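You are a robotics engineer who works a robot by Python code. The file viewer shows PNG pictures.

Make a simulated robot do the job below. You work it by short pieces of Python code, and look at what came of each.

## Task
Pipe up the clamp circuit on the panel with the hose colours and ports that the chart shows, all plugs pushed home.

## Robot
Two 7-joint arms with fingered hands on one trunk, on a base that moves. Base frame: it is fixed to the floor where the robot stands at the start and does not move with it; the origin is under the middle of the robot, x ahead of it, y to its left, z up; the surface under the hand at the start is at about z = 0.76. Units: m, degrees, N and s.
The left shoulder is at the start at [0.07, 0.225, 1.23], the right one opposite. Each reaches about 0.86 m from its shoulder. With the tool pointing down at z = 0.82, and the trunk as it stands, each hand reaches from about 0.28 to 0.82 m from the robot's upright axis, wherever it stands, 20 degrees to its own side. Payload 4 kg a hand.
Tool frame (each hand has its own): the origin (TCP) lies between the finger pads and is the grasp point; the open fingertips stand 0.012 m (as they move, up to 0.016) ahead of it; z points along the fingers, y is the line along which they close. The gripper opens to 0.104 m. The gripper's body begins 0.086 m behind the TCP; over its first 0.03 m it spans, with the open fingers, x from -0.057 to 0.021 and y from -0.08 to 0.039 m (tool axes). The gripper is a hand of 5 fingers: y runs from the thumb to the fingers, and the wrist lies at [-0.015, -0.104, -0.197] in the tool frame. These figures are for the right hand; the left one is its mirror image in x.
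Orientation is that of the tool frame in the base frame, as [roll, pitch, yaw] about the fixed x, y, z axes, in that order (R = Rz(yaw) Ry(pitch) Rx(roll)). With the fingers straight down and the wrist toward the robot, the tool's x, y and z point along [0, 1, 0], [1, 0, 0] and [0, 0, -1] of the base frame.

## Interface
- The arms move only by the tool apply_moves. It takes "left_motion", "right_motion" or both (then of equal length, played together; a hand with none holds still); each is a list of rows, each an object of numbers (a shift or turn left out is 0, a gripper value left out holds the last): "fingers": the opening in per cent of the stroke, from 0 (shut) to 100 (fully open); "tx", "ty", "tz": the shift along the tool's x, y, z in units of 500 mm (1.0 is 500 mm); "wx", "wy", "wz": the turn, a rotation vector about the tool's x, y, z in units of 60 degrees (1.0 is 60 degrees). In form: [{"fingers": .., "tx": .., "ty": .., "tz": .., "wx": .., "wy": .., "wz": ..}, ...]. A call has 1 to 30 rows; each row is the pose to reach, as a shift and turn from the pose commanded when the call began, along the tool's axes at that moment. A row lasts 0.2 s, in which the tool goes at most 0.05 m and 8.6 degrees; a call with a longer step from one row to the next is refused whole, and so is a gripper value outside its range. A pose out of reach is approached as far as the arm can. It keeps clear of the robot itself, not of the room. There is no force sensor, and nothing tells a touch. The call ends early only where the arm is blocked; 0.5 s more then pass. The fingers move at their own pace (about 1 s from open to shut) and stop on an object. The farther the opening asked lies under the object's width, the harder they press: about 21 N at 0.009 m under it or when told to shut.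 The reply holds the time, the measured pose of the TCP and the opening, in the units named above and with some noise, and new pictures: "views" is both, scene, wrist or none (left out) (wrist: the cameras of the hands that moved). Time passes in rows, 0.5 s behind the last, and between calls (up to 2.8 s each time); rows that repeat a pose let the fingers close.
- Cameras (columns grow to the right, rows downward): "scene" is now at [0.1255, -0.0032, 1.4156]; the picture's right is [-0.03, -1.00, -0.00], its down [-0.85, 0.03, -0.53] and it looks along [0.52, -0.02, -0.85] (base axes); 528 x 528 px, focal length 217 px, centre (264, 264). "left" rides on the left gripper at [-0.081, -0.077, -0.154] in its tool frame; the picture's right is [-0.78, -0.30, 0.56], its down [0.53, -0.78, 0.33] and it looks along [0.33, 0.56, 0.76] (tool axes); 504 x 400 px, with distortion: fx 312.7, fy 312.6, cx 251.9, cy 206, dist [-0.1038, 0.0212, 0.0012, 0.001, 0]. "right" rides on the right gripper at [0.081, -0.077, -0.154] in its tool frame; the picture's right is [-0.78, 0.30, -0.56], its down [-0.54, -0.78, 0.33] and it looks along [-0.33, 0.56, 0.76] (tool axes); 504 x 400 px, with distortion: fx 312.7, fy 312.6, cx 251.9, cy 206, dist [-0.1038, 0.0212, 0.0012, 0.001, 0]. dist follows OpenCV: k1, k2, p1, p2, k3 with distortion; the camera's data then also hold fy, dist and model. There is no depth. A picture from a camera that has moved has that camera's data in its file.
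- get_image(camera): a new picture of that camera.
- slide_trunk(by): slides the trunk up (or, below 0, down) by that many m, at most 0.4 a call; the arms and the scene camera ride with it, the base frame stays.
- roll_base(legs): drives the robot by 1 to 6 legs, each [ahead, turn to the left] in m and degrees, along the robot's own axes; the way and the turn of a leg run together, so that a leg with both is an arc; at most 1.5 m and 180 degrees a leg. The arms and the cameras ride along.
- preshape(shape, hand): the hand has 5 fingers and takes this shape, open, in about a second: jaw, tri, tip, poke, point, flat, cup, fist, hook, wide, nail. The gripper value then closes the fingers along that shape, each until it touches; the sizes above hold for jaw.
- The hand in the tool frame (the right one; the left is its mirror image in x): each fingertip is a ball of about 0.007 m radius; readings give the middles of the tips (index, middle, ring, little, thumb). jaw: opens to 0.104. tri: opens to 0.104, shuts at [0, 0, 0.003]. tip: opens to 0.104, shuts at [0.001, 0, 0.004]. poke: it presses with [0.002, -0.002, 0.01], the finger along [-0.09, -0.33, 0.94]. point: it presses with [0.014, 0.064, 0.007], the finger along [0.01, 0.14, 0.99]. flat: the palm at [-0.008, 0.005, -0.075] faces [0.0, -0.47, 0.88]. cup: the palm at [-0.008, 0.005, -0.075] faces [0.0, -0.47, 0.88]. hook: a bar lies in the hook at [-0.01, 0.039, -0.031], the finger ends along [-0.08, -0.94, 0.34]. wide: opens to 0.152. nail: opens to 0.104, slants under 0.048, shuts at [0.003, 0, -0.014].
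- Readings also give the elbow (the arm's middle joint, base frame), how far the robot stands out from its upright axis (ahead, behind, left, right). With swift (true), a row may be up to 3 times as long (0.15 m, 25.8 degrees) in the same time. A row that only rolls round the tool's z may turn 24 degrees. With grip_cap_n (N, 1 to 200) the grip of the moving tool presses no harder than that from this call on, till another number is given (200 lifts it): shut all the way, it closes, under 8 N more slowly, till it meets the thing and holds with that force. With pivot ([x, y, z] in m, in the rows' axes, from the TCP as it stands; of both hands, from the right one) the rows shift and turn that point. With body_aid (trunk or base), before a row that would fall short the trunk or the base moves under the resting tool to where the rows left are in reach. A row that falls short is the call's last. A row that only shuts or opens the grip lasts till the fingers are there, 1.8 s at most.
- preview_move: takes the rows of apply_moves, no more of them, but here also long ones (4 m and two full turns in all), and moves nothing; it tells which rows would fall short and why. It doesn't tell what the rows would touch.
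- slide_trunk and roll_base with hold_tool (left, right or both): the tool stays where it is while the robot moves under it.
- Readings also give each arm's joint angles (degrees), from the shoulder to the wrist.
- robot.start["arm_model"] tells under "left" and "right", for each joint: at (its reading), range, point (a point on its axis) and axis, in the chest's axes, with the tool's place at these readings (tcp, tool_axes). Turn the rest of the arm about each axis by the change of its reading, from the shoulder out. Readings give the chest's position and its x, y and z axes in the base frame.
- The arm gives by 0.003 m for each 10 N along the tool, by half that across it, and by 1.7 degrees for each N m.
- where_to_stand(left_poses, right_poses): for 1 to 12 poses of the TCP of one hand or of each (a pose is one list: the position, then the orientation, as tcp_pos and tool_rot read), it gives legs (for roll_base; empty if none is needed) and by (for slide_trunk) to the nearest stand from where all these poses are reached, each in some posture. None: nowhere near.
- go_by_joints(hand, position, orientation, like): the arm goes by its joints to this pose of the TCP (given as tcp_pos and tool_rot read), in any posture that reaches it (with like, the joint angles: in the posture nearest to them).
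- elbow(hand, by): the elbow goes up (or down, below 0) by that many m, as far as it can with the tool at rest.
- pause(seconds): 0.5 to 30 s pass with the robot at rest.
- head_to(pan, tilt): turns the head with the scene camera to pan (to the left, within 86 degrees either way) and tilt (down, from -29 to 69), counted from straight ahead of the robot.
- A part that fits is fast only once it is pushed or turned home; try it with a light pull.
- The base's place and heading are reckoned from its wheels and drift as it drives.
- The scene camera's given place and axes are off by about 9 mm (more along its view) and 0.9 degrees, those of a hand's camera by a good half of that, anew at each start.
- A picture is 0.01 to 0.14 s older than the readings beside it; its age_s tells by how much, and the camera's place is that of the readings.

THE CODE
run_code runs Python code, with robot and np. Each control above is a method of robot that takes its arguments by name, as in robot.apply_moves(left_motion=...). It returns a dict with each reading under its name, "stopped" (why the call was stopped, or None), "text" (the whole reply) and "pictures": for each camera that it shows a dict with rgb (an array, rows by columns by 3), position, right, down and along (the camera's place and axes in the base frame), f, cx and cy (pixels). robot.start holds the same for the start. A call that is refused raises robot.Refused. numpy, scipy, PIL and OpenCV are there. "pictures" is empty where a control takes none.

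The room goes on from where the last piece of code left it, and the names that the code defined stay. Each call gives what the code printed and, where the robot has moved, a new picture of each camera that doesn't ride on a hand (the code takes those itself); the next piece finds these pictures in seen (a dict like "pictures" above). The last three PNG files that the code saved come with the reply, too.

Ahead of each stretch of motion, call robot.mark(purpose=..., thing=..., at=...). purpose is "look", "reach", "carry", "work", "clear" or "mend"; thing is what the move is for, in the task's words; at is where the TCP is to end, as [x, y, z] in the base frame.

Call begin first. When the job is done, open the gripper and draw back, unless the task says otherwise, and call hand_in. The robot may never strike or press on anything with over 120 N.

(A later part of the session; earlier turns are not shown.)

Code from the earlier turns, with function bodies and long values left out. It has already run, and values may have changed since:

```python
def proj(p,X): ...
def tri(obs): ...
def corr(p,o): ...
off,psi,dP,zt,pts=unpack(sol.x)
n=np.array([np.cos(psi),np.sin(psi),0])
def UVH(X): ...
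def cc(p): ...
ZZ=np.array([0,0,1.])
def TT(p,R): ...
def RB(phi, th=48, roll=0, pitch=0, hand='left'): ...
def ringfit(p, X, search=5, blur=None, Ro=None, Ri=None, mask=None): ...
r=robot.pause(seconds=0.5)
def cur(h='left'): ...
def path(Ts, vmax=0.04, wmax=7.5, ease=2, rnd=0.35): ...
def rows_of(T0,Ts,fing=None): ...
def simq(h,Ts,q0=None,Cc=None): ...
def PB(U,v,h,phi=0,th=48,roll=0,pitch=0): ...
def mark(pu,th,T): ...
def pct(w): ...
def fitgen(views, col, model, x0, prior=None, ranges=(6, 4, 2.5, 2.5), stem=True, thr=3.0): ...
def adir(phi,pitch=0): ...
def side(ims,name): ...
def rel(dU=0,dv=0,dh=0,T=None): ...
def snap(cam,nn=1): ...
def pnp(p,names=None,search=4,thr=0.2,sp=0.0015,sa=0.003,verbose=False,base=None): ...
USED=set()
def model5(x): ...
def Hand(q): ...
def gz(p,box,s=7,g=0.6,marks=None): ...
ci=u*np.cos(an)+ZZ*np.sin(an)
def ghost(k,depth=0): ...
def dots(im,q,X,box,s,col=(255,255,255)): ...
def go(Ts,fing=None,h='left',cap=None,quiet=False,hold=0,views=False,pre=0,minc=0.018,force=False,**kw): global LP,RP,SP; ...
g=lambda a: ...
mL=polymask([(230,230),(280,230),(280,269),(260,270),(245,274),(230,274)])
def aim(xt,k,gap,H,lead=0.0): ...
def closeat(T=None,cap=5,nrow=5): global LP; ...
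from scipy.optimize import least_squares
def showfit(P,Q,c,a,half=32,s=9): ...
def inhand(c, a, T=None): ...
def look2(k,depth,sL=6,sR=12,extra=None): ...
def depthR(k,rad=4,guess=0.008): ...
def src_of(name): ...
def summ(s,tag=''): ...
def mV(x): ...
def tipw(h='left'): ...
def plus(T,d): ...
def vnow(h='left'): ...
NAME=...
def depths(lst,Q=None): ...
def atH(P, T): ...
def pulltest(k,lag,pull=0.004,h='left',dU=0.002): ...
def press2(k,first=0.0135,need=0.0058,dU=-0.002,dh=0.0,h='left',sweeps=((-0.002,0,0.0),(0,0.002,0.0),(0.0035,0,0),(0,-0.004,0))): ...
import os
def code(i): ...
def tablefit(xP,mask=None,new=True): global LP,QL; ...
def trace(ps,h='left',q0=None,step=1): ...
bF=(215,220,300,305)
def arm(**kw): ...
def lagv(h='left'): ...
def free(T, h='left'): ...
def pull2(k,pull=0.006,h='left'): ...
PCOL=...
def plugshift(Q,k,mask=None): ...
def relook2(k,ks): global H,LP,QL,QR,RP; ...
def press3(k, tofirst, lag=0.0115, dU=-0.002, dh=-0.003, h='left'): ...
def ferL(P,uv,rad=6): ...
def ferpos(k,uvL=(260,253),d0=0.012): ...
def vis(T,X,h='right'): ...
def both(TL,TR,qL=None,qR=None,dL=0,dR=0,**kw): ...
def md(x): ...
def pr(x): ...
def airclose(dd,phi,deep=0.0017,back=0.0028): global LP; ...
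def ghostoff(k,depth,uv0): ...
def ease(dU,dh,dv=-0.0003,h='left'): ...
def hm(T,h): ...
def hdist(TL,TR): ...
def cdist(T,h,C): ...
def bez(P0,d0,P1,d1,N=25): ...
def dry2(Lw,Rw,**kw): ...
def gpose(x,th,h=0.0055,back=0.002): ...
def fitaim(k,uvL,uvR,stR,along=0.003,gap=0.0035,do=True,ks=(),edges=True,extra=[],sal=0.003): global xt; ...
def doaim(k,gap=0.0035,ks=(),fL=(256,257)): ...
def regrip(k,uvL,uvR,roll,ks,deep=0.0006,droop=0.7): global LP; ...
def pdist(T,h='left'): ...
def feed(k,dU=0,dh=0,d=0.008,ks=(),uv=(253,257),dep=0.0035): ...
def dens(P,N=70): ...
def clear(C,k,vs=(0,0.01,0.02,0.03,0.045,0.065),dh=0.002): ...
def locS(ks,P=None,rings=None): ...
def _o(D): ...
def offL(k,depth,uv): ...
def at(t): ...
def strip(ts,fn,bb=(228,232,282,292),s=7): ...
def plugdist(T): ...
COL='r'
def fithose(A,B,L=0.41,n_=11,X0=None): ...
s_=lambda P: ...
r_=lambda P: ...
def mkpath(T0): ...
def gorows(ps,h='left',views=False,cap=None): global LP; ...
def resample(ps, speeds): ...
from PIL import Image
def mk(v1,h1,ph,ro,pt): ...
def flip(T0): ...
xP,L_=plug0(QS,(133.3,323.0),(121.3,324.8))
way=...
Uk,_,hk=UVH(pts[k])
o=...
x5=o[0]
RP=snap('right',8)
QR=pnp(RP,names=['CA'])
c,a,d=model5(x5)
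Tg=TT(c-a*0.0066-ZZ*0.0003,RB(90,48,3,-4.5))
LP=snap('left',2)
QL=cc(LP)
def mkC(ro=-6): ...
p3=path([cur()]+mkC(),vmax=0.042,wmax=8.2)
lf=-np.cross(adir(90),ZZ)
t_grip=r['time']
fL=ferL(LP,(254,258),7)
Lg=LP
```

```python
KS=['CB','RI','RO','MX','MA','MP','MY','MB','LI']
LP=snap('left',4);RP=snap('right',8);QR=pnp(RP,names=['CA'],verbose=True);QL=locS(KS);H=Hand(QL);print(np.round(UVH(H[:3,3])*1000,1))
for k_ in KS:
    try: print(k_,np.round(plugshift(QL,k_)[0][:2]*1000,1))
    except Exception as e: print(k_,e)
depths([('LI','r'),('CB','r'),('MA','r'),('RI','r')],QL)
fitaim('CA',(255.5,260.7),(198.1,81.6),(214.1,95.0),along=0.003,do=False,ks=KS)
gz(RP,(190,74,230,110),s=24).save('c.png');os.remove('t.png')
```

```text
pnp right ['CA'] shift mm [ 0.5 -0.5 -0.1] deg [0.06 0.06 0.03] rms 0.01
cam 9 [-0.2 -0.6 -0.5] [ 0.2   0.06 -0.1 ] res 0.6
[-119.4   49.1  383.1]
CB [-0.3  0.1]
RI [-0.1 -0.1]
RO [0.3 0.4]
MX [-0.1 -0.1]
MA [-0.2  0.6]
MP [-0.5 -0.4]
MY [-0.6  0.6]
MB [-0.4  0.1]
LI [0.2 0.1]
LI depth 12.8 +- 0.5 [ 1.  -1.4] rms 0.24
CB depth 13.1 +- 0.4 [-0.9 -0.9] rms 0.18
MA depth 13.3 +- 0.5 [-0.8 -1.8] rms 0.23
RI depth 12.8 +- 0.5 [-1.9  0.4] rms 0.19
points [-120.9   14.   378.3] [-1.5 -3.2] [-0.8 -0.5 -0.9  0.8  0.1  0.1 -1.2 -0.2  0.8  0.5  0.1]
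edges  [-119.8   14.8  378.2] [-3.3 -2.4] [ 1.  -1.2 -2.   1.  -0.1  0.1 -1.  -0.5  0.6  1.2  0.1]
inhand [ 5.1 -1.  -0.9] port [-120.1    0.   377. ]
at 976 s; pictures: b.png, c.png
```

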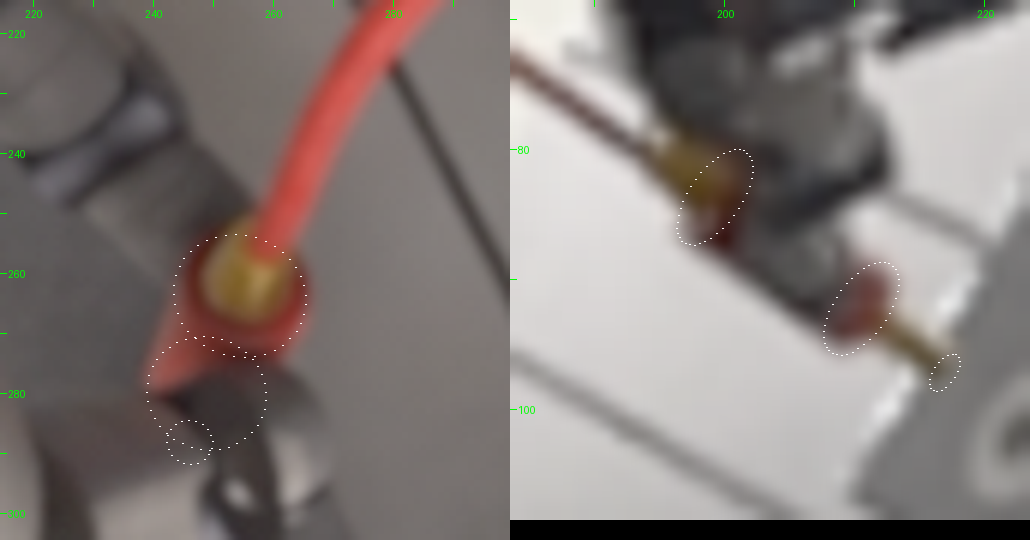

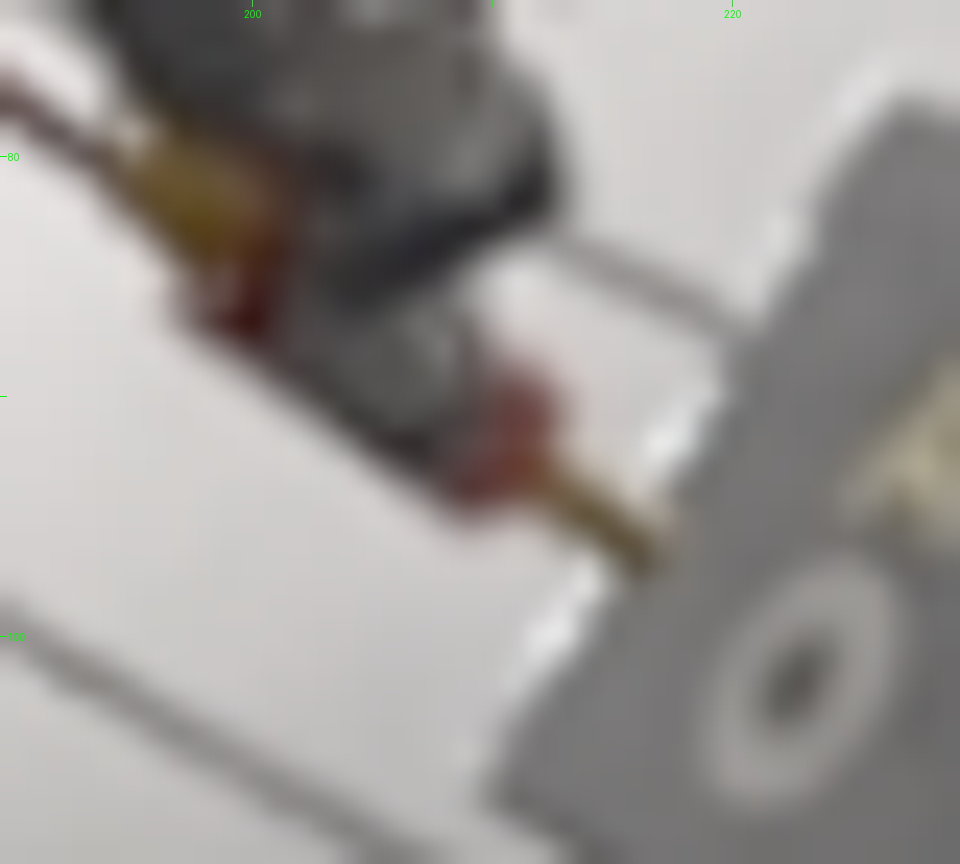

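```python
xt=np.array([-0.1203,0.0144,0.3780,-1.6,-2.9])
go([aim(xt,'CA',0.0025,H)],views=True,vmax=0.008,wmax=3,minc=0.012)
relook2('CA',KS);side(look2('CA',-0.0025),'a.png');print(r['time']-t_grip,list(QR.get('f_',[])))
ghostoff('CA',-0.0025,(256,260));print(proj(QR,pts['CA']-n*0.046),proj(QR,pts['CA']-n*0.009))
gz(RP,(192,76,232,112),s=24).save('c.png');os.remove('t.png')
```

```text
t 977.4 left UVH [-119.    38.4  379.1] q [ 52  62 -46 125  56 -58 -35] sw 71 clr [19.   7.3] grip 0.007 hs 0.539 
   err [-0.3  0.5 -1. ] tips [ -1.3  10.4   4.2   1.1 -12.7   3.2]
cam 9 [-0.5 -1.  -0. ] [ 0.15 -0.07 -0.05] res 0.5
hand [-118.    38.2  379.1] pinch [-119.4   35.6  376.6] [] tipw 23.1 lag [-1.6  0.3 -0.3]
5.5 []
ferrule off dU -0.7 dh -1.2 at depth -2.5 [255.7 261.5]
[203.1473  87.5431] [219.6504  98.8074]
at 977 s; pictures: scene, a.png, c.png
```

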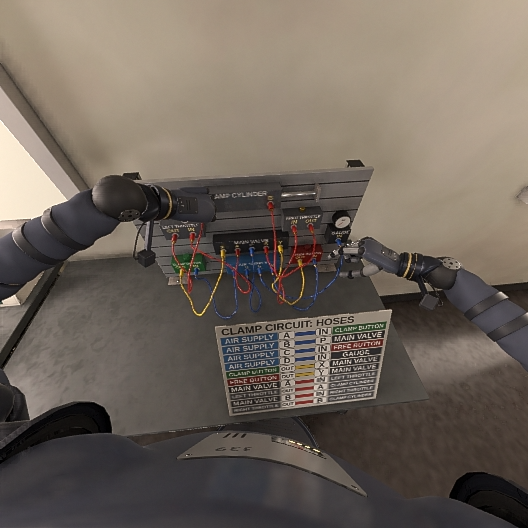

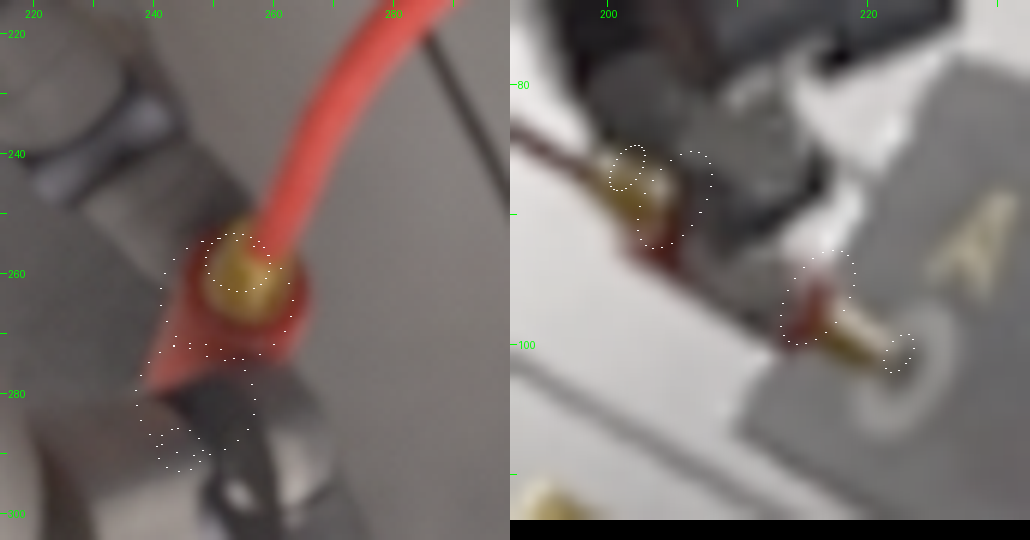

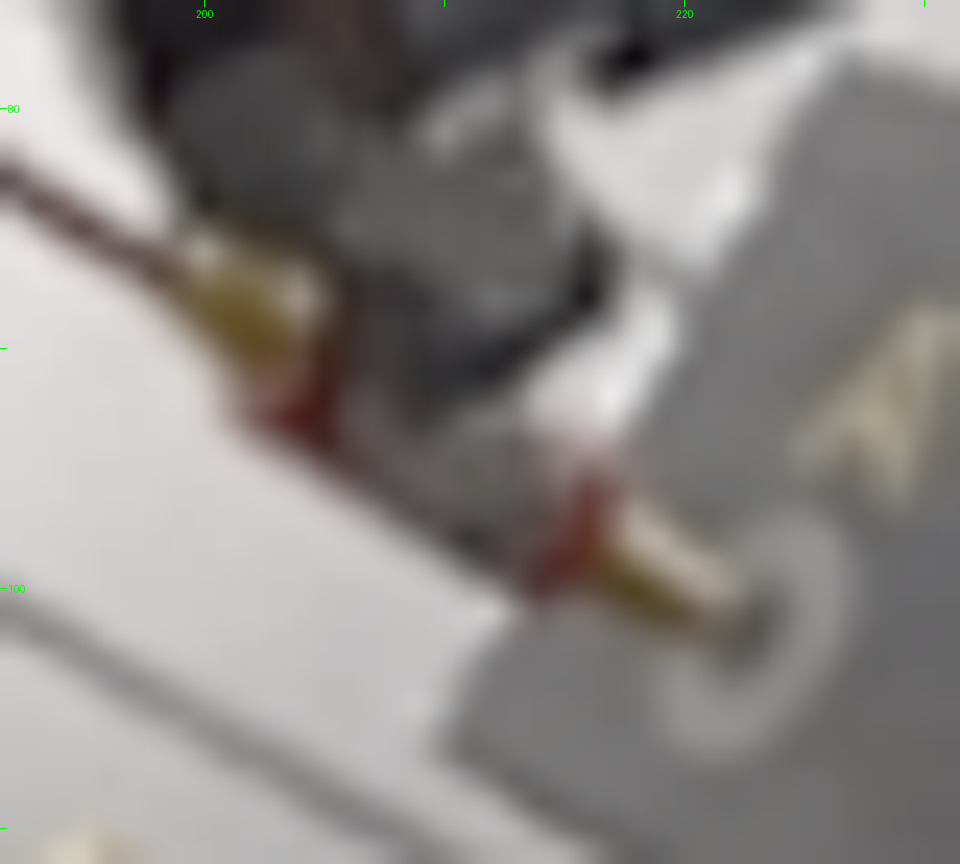

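```python
LP=snap('left',4);RP=snap('right',8);QL=locS(KS);H=Hand(QL);print(np.round(UVH(H[:3,3])*1000,1))
Q0=cc(RP);print(proj(Q0,pts['CA']),ringfit(Q0,pts['CA'],3))
uvh=np.array([222.6,101.9])
so=least_squares(lambda o:np.r_[(proj(corr(Q0,o),pts['CA'])-uvh)/0.15,o[:3]/0.0015,o[3:]/0.003],np.zeros(6),x_scale=0.001);QR=corr(Q0,so.x)
print(proj(QR,pts['CA']-n*0.046),proj(QR,pts['CA']-n*0.009));ghostoff('CA',-0.0025,(256,260))
fitaim('CA',(255.7,261.5),(202.2,88.3),(218.9,99.2),along=0.004,do=False,ks=KS)
b_=(192,76,232,112);dots(gz(RP,b_,s=24),QR,np.vstack([ghost('CA',-0.0025),pts['CA']+0.0026*ci[::2],pts['CA']+0.009*ci]),b_,24).save('c.png');os.remove('t.png')
```

```text
cam 9 [-0.6 -1.1 -0. ] [ 0.14 -0.07 -0.04] res 0.5
[-118.    38.2  379.1]
[223.4169 101.3885] (array([223.0843, 102.1086]), np.float64(0.5257181078936406))
[202.3142  88.0729] [218.8388  99.3174]
ferrule off dU -0.6 dh -1.2 at depth -2.5 [255.7 261.4]
points [-120.1    2.4  377.5] [-0.3  2.1] [-0.6 -0.5 -0.5  0.7  0.   0.  -1.1 -0.2  0.7  0.6  0.3]
edges  [-120.4    2.6  377.1] [0.3 2.4] [ 0.8 -1.3 -0.9  1.2 -0.7  0.4 -1.1 -0.5  0.7  0.3  0.3]
inhand [ 6.1 -0.9 -0.4] port [-120.1    0.   377. ]
at 977 s; pictures: b.png, c.png
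```

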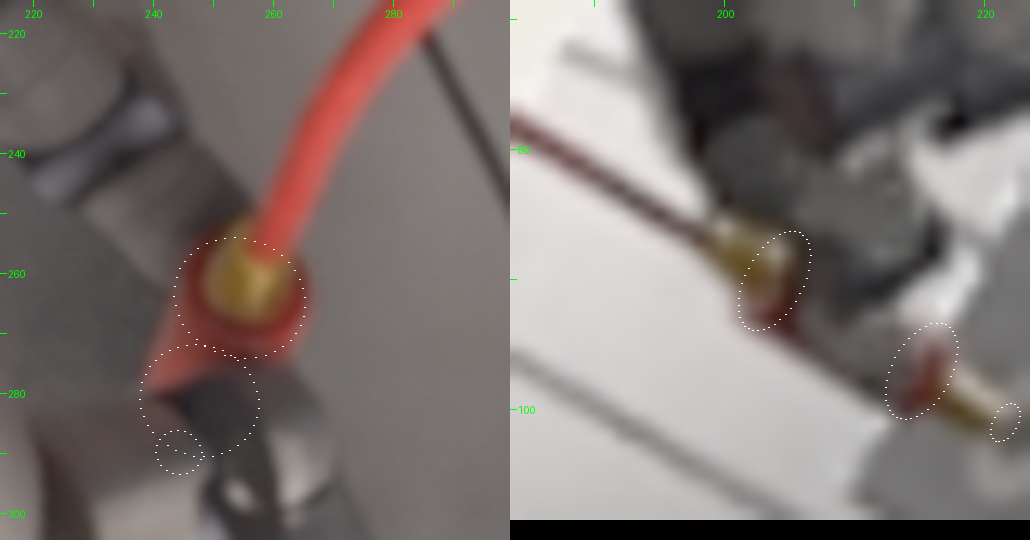

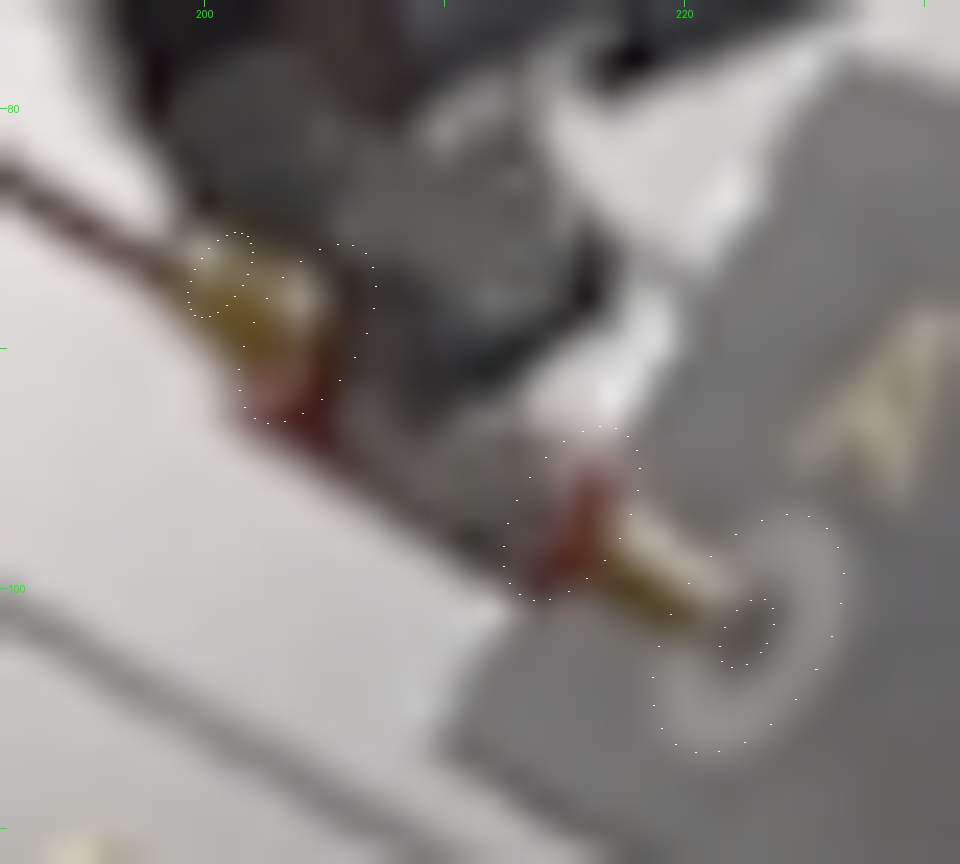

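```python
mark('work','push the plug into '+NAME['CA'],rel(0,-0.02,0))
v0=vnow('left');go([rel(0.0,-0.0078,0.0002)],views=True,vmax=0.005,ease=1,minc=0.012);fL=ferL(LP,(257,260),8);adv=v0-vnow('left');print(fL,tipw(),adv)
if tipw()>20.5 and fL[0]<262 and fL[1]>255 and adv>0.005:
    press3('CA',0.0058,lag=0.012,dU=-0.002,dh=-0.0003)
relook2('CA',KS);ghostoff('CA',0.0128,(259,257));print(pdist(cur()),depthR('CA',rad=3,guess=0.013));side(look2('CA',0.0128),'a.png')
```

```text
t 978.4 left UVH [-118.1   30.   379.5] q [ 52  61 -47 123  57 -58 -36] sw 71 clr [19.3  6.6] grip 0.0103 hs 0.539 
   err [ 0.9 -0.6  0.2] tips [ -1.3  10.4   4.2   0.2 -13.    2.2]
[255.6787 259.1987] 23.4 0.008394768241195227
adv 12.8 lag [-3.7 -6.1 -2.6] at [-118.9   17.1  381.2] tips [ -1.1   9.3   4.2  -0.7 -12.9   3.2]
cam 9 [-0.8 -1.1  0.3] [ 0.12  0.02 -0.04] res 0.4
hand [-118.    17.7  381.1] pinch [-120.1   15.7  378. ] [] tipw 22.2 lag [-3.7 -6.1 -2.6]
ferrule off dU -1.0 dh 0.7 at depth 12.8 [257.3 257.7]
('C', 8) (array([212.3,  95.7]), (np.float64(16.0), np.float64(0.55)))
at 981 s; pictures: scene, a.png
```

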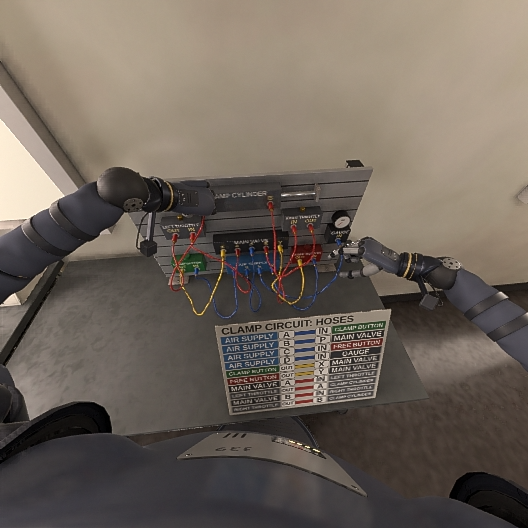

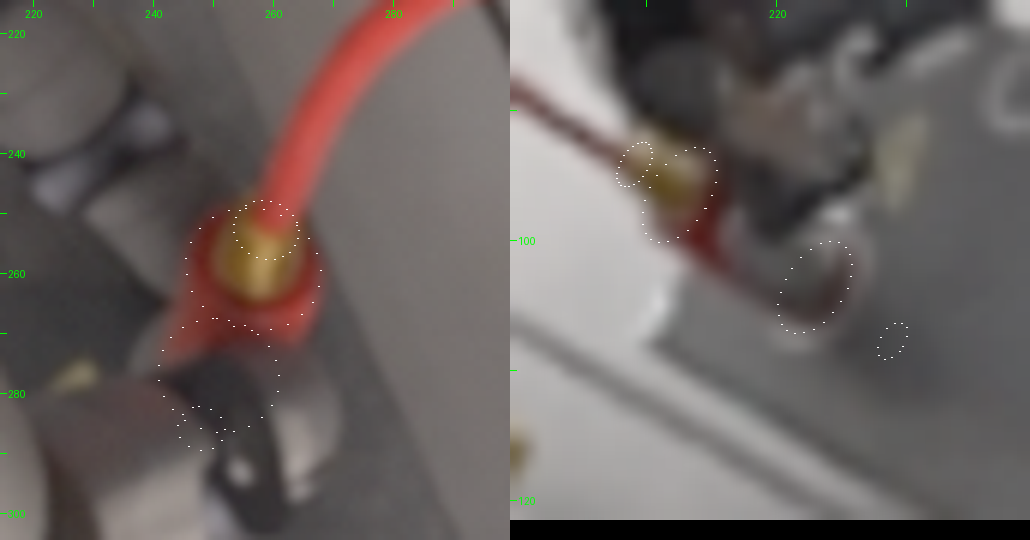

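```python
pull2('CA',0.006);relook2('CA',KS);print(depthR('CA',rad=3,guess=0.013));ghostoff('CA',0.0128,(257,258));side(look2('CA',0.0128),'a.png')
SP=snap('scene',8);QS=cc(SP)
side([gz(SP,(150,195,260,325),s=8),gz(RP,(40,60,240,230),s=5)],'b.png');os.remove('t.png')
print(mL.shape,mL.dtype,mL.mean(),mL[300,100],mL[100,400]);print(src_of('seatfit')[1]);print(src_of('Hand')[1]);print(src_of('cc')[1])
```

```text
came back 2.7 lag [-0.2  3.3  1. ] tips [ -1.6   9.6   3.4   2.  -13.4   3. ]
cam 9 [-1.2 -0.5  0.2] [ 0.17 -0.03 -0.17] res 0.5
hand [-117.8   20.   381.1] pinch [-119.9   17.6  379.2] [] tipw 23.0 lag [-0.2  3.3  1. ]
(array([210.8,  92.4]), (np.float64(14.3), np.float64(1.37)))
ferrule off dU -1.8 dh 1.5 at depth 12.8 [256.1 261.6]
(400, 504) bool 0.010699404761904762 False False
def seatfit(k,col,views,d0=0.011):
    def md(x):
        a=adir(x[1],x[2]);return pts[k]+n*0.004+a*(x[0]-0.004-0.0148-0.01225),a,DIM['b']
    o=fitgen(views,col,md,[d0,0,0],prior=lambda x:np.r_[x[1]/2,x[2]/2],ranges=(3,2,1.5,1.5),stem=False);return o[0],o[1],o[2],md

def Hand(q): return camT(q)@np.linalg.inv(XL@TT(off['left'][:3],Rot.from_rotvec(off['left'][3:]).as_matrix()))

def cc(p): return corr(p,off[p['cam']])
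at 983 s; pictures: scene, a.png, b.png
```

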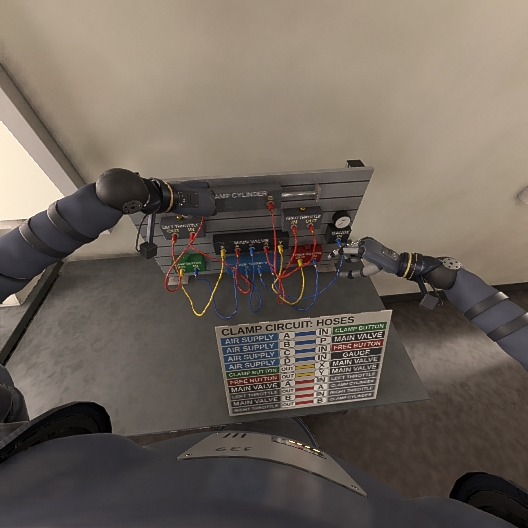

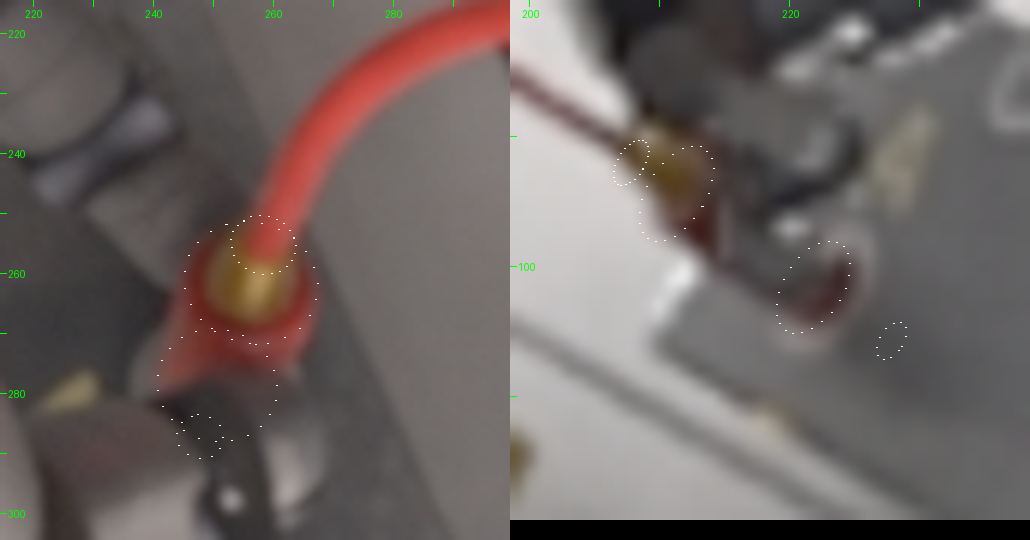

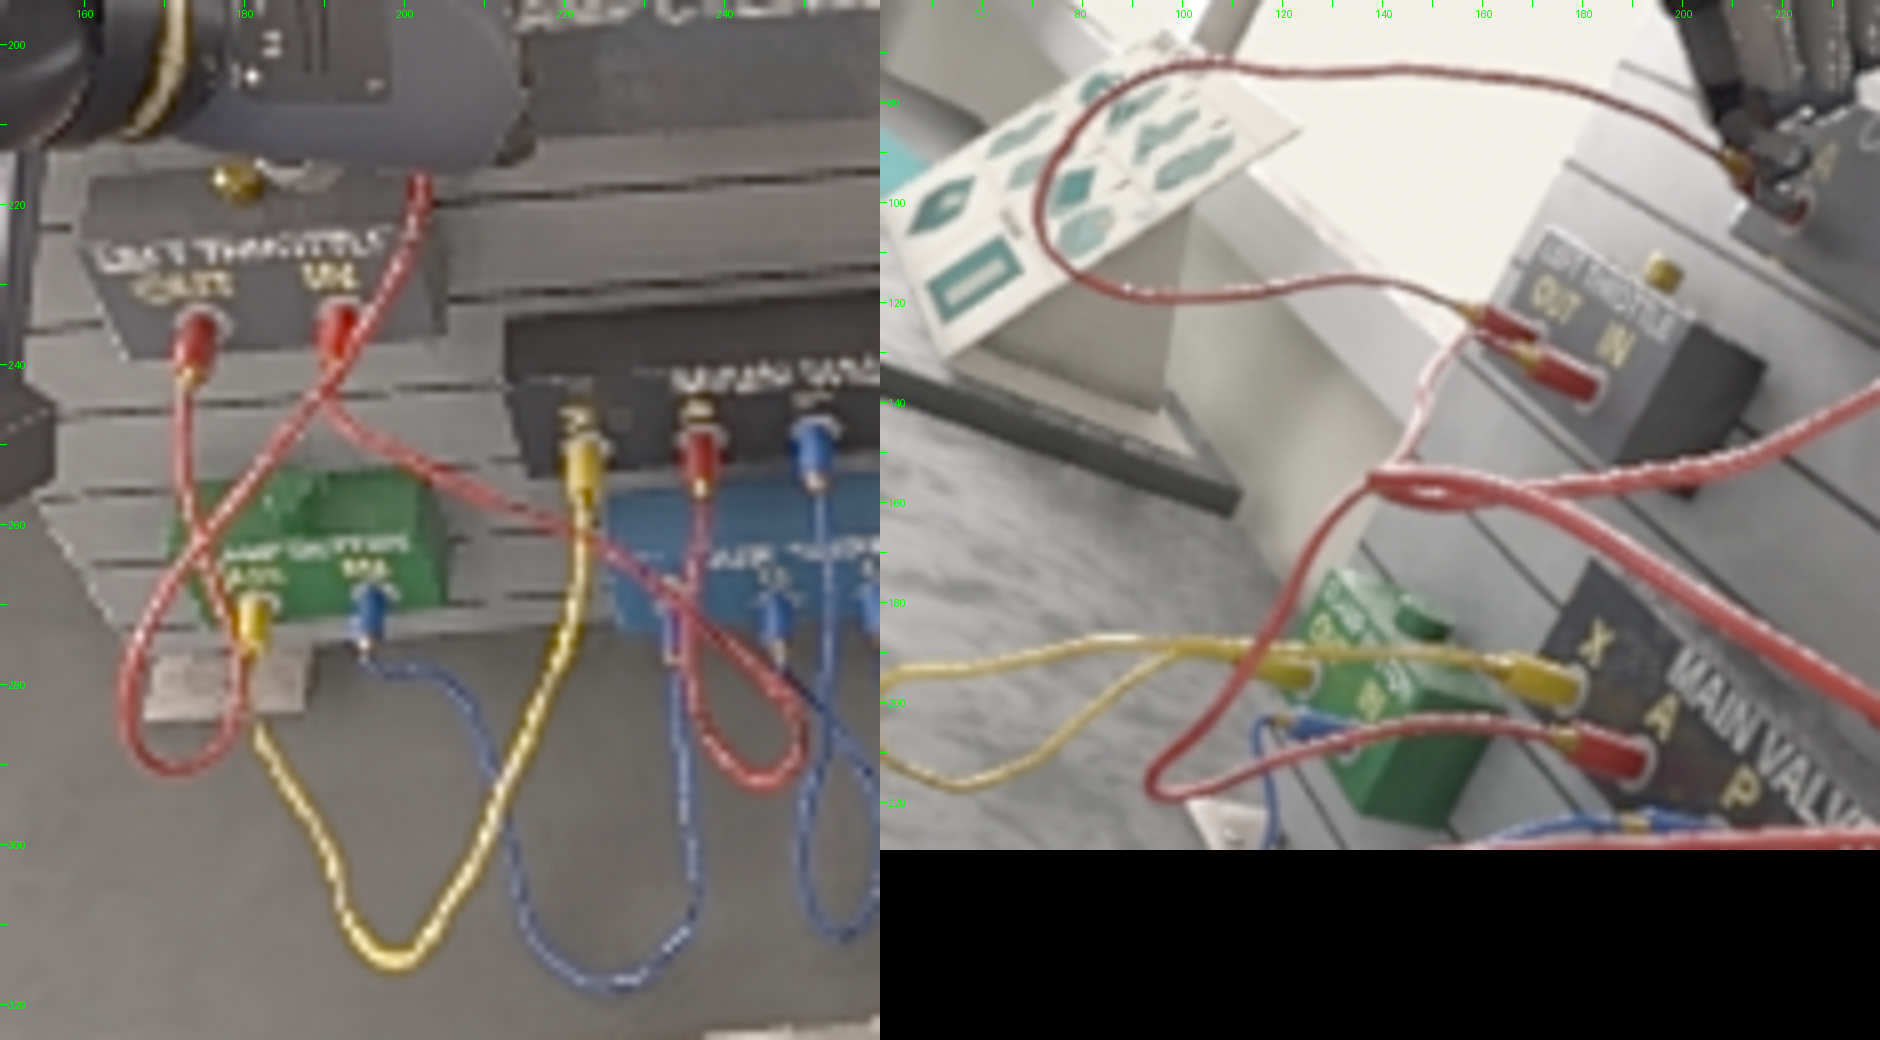

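```python
USED.add('CA');PCOL['CA']='r'
A=np.array([proj(QS,pts['CA']-n*0.031),(202,217),(201.5,222),(198,231),(193,239),(187,247),(180,255),(173,264),(167.5,274),(165.5,284),(167.5,289.5),(172,291),(177,289),(179.7,283),(178.5,274),(175,264),(172.3,254),(172.3,247),proj(QS,pts['LO']-n*0.031)])
B=np.array([(210.8,92.4),(200,85.5),(185,79.5),(165,75),(143,73),(120,73.5),(103,72),(88,77),(77,87),(71.5,100),(75,111),(86,118),(103,119),(120,117),(135,115),(147,118),(157.5,122.5)])
def hose2(A,B,n_=11):
    A=dens(A,300);B=dens(B,300);X0=[]
    for i in np.linspace(0,299,n_).astype(int):
        js=range(max(0,i-60),min(300,i+61),2);e=[tri([(QS,A[j]),(QR,B[i])]) for j in js];er=[np.linalg.norm(proj(QS,x[0])-A[j])+abs(j-i)*0.01 for x,j in zip(e,js)];X0.append(e[int(np.argmin(er))][0])
    X0=np.array(X0);X0[0]=pts['CA']-n*0.031;X0[-1]=pts['LO']-n*0.031;return X0
Hc=fithose(A,B,L=0.41,X0=hose2(A,B))
def where(T,names):
    M=cur()@np.linalg.inv(T);Q=cc(LP)
    return {k_:np.round(proj(Q,M[:3,:3]@(pts[k_]-n*0.015)+M[:3,3])).astype(int).tolist() for k_ in names}
for Tf in (PB(-0.34,0.12,0.41,0,48,-6,-10),PB(-0.36,0.13,0.41,8,48,-8,-5),PB(-0.33,0.11,0.42,5,48,-10,0)):
    way=[rel(-0.004,0.012,0.035),PB(-0.17,0.06,0.44,0,48,-6,-4),PB(-0.27,0.095,0.435,3,48,-8,-5),Tf]
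    ps=path([cur()]+way,vmax=0.035,wmax=7);s=simq('left',ps);summ(s);print([round(cdist(T,'left',Hc)*1000) for T in ps],[pdist(T)[1] for T in ps]);print(where(Tf,['CA','LO','LI','KO','KI','MX','SA']))
```

```text
22.6 [[-120, 31, 378], [-124, 62, 377], [-135, 91, 368], [-154, 113, 355], [-178, 133, 340], [-201, 154, 324], [-216, 172, 303], [-225, 178, 267], [-211, 167, 246], [-206, 138, 250], [-216, 102, 266], [-226, 66, 282]]
 n 10 ok True margin [113  35  92  15  41  53  84] clr [20.5 18. ] sw [69, 69, 70, 73, 78, 85, 92, 97, 99, 99] 99 q [ 54 112 -55 123 123 -42 -88] dqmax 13
[5, 19, 44, 66, 84, 102, 114, 126, 134, 138] [15, 24, 41, 61, 88, 114, 119, 129, 140, 146]
{'CA': [180, 151], 'LO': [279, 204], 'LI': [261, 174], 'KO': [389, 202], 'KI': [367, 176], 'MX': [287, 133], 'SA': [335, 122]}
 n 11 ok True margin [113  29  88  14  50  53  92] clr [20.4 18. ] sw [69, 69, 70, 73, 77, 83, 90, 97, 101, 103, 103] 103 q [ 55 118 -59 129 114 -32 -80] dqmax 9
[5, 18, 42, 64, 81, 99, 111, 122, 133, 142, 147] [15, 23, 39, 58, 83, 109, 118, 128, 143, 156, 162]
{'CA': [174, 118], 'LO': [272, 170], 'LI': [255, 138], 'KO': [383, 165], 'KI': [363, 138], 'MX': [283, 93], 'SA': [333, 79]}
 n 10 ok True margin [113  33  94  13  62  53 101] clr [20.4 18. ] sw [69, 69, 70, 73, 77, 83, 90, 97, 101, 102] 102 q [ 51 114 -53 131 102 -30 -71] dqmax 9
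[5, 18, 42, 63, 80, 98, 110, 121, 128, 132] [15, 23, 39, 57, 82, 108, 117, 124, 132, 137]
{'CA': [190, 129], 'LO': [299, 174], 'LI': [277, 142], 'KO': [416, 156], 'KI': [391, 129], 'MX': [301, 91], 'SA': [351, 70]}
at 983 s; pictures: none, as the robot has not moved
```

```python
mark('clear','let go of the plug in CLAMP CYLINDER A',way[-1])
go([free(T) for T in way],fing=[pct(0.022)]*4+[pct(0.03),pct(0.045),pct(0.06)],pre=2,views=True,cap=5,vmax=0.035,wmax=7)
LP=snap('left',8);RP=snap('right',8);SP=snap('scene',8);QS=cc(SP)
QL=locS(['CA','LO','LI','KO','KI','MX','MA','SA','CB','MP']);QR=locS(['CA','CB','LI','MX','MA','MB','MY','SA','SB','SC','SD','FO','KI'],P=RP)
print('left');depths([(k_,PCOL[k_]) for k_ in ['CA','LO','LI','KO','KI','MX','MA','MP','SA','CB']],QL)
print('right');depths([(k_,PCOL[k_]) for k_ in ['CA','CB','LO','LI','KO','KI','MX','MA','MB','MY','SA','SB','SC','SD','FO']],QR)
Image.fromarray(g(LP['rgb'])).resize((1512,1200),Image.LANCZOS).save('a.png');Image.fromarray(g(RP['rgb'])).resize((1512,1200),Image.LANCZOS).save('b.png');gz(SP,(150,175,400,425),s=6).save('c.png');os.remove('t.png')
```

```text
t 986.4 left UVH [-329.3  107.7  419.7] q [ 54 113 -55 130 102 -31 -72] sw 101 clr [ 30.3 100. ] grip 0.06 hs 0.539 
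   err [0.5 1.  0.8] tips [  0.6  36.7   4.6   0.  -38.1   2.7]
cam 10 [ 0.1 -0.9 -0.2] [ 0.15 -0.11  0.1 ] res 3.6
cam 12 [-2.7  0.3  0.2] [-0.09  0.16 -0.09] res 0.7
left
CA depth 12.9 +- 0.5 [-0.2 -1.1] rms 0.22
LO depth 13.3 +- 0.5 [-0.  -0.2] rms 0.28
LI depth 13.0 +- 0.5 [ 0.9 -0.7] rms 0.23
KO depth 13.0 +- 0.5 [-0.4 -0.5] rms 0.31
KI depth 13.3 +- 0.5 [-0.3 -0.3] rms 0.38
MX depth 13.1 +- 0.5 [-1.4 -1. ] rms 0.21
MA depth 13.1 +- 0.5 [-0.2  0.2] rms 0.46
MP depth 9.5 +- 0.5 [ 0.  -0.4] rms 0.45
SA depth 6.5 +- 1.2 [ 2.9 -2. ] rms 0.34
CB depth 13.2 +- 0.4 [-1.1 -0.4] rms 0.25
right
CA depth 12.4 +- 0.5 [ 1.  -0.4] rms 0.48
CB depth 13.2 +- 0.5 [ 0.  -0.4] rms 0.23
LO depth 11.1 +- 0.6 [0.8 3.3] rms 0.62
LI depth 12.5 +- 0.5 [ 0.8 -1.1] rms 0.29
KO depth 12.4 +- 0.4 [-0.4 -1.6] rms 0.56
KI depth 7.3 +- 0.9 [-1.4 -4.5] rms 0.72
MX depth 12.8 +- 0.5 [ 1.1 -0.5] rms 0.28
MA depth 13.4 +- 0.5 [ 0.7 -1.6] rms 0.20
MB depth 13.2 +- 0.5 [ 0.1 -0.1] rms 0.22
MY depth 13.2 +- 0.5 [ 0.4 -2. ] rms 0.20
SA depth 11.5 +- 0.5 [1. 0.] rms 0.49
SB depth 11.7 +- 0.5 [ 0.6 -0. ] rms 0.55
SC depth 12.1 +- 0.5 [ 1.  -0.3] rms 0.41
SD depth 12.5 +- 0.5 [0.8 0.3] rms 0.31
FO depth 13.2 +- 0.5 [-0.3 -1.5] rms 0.16
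at 986 s; pictures: scene, a.png, b.png, c.png
```

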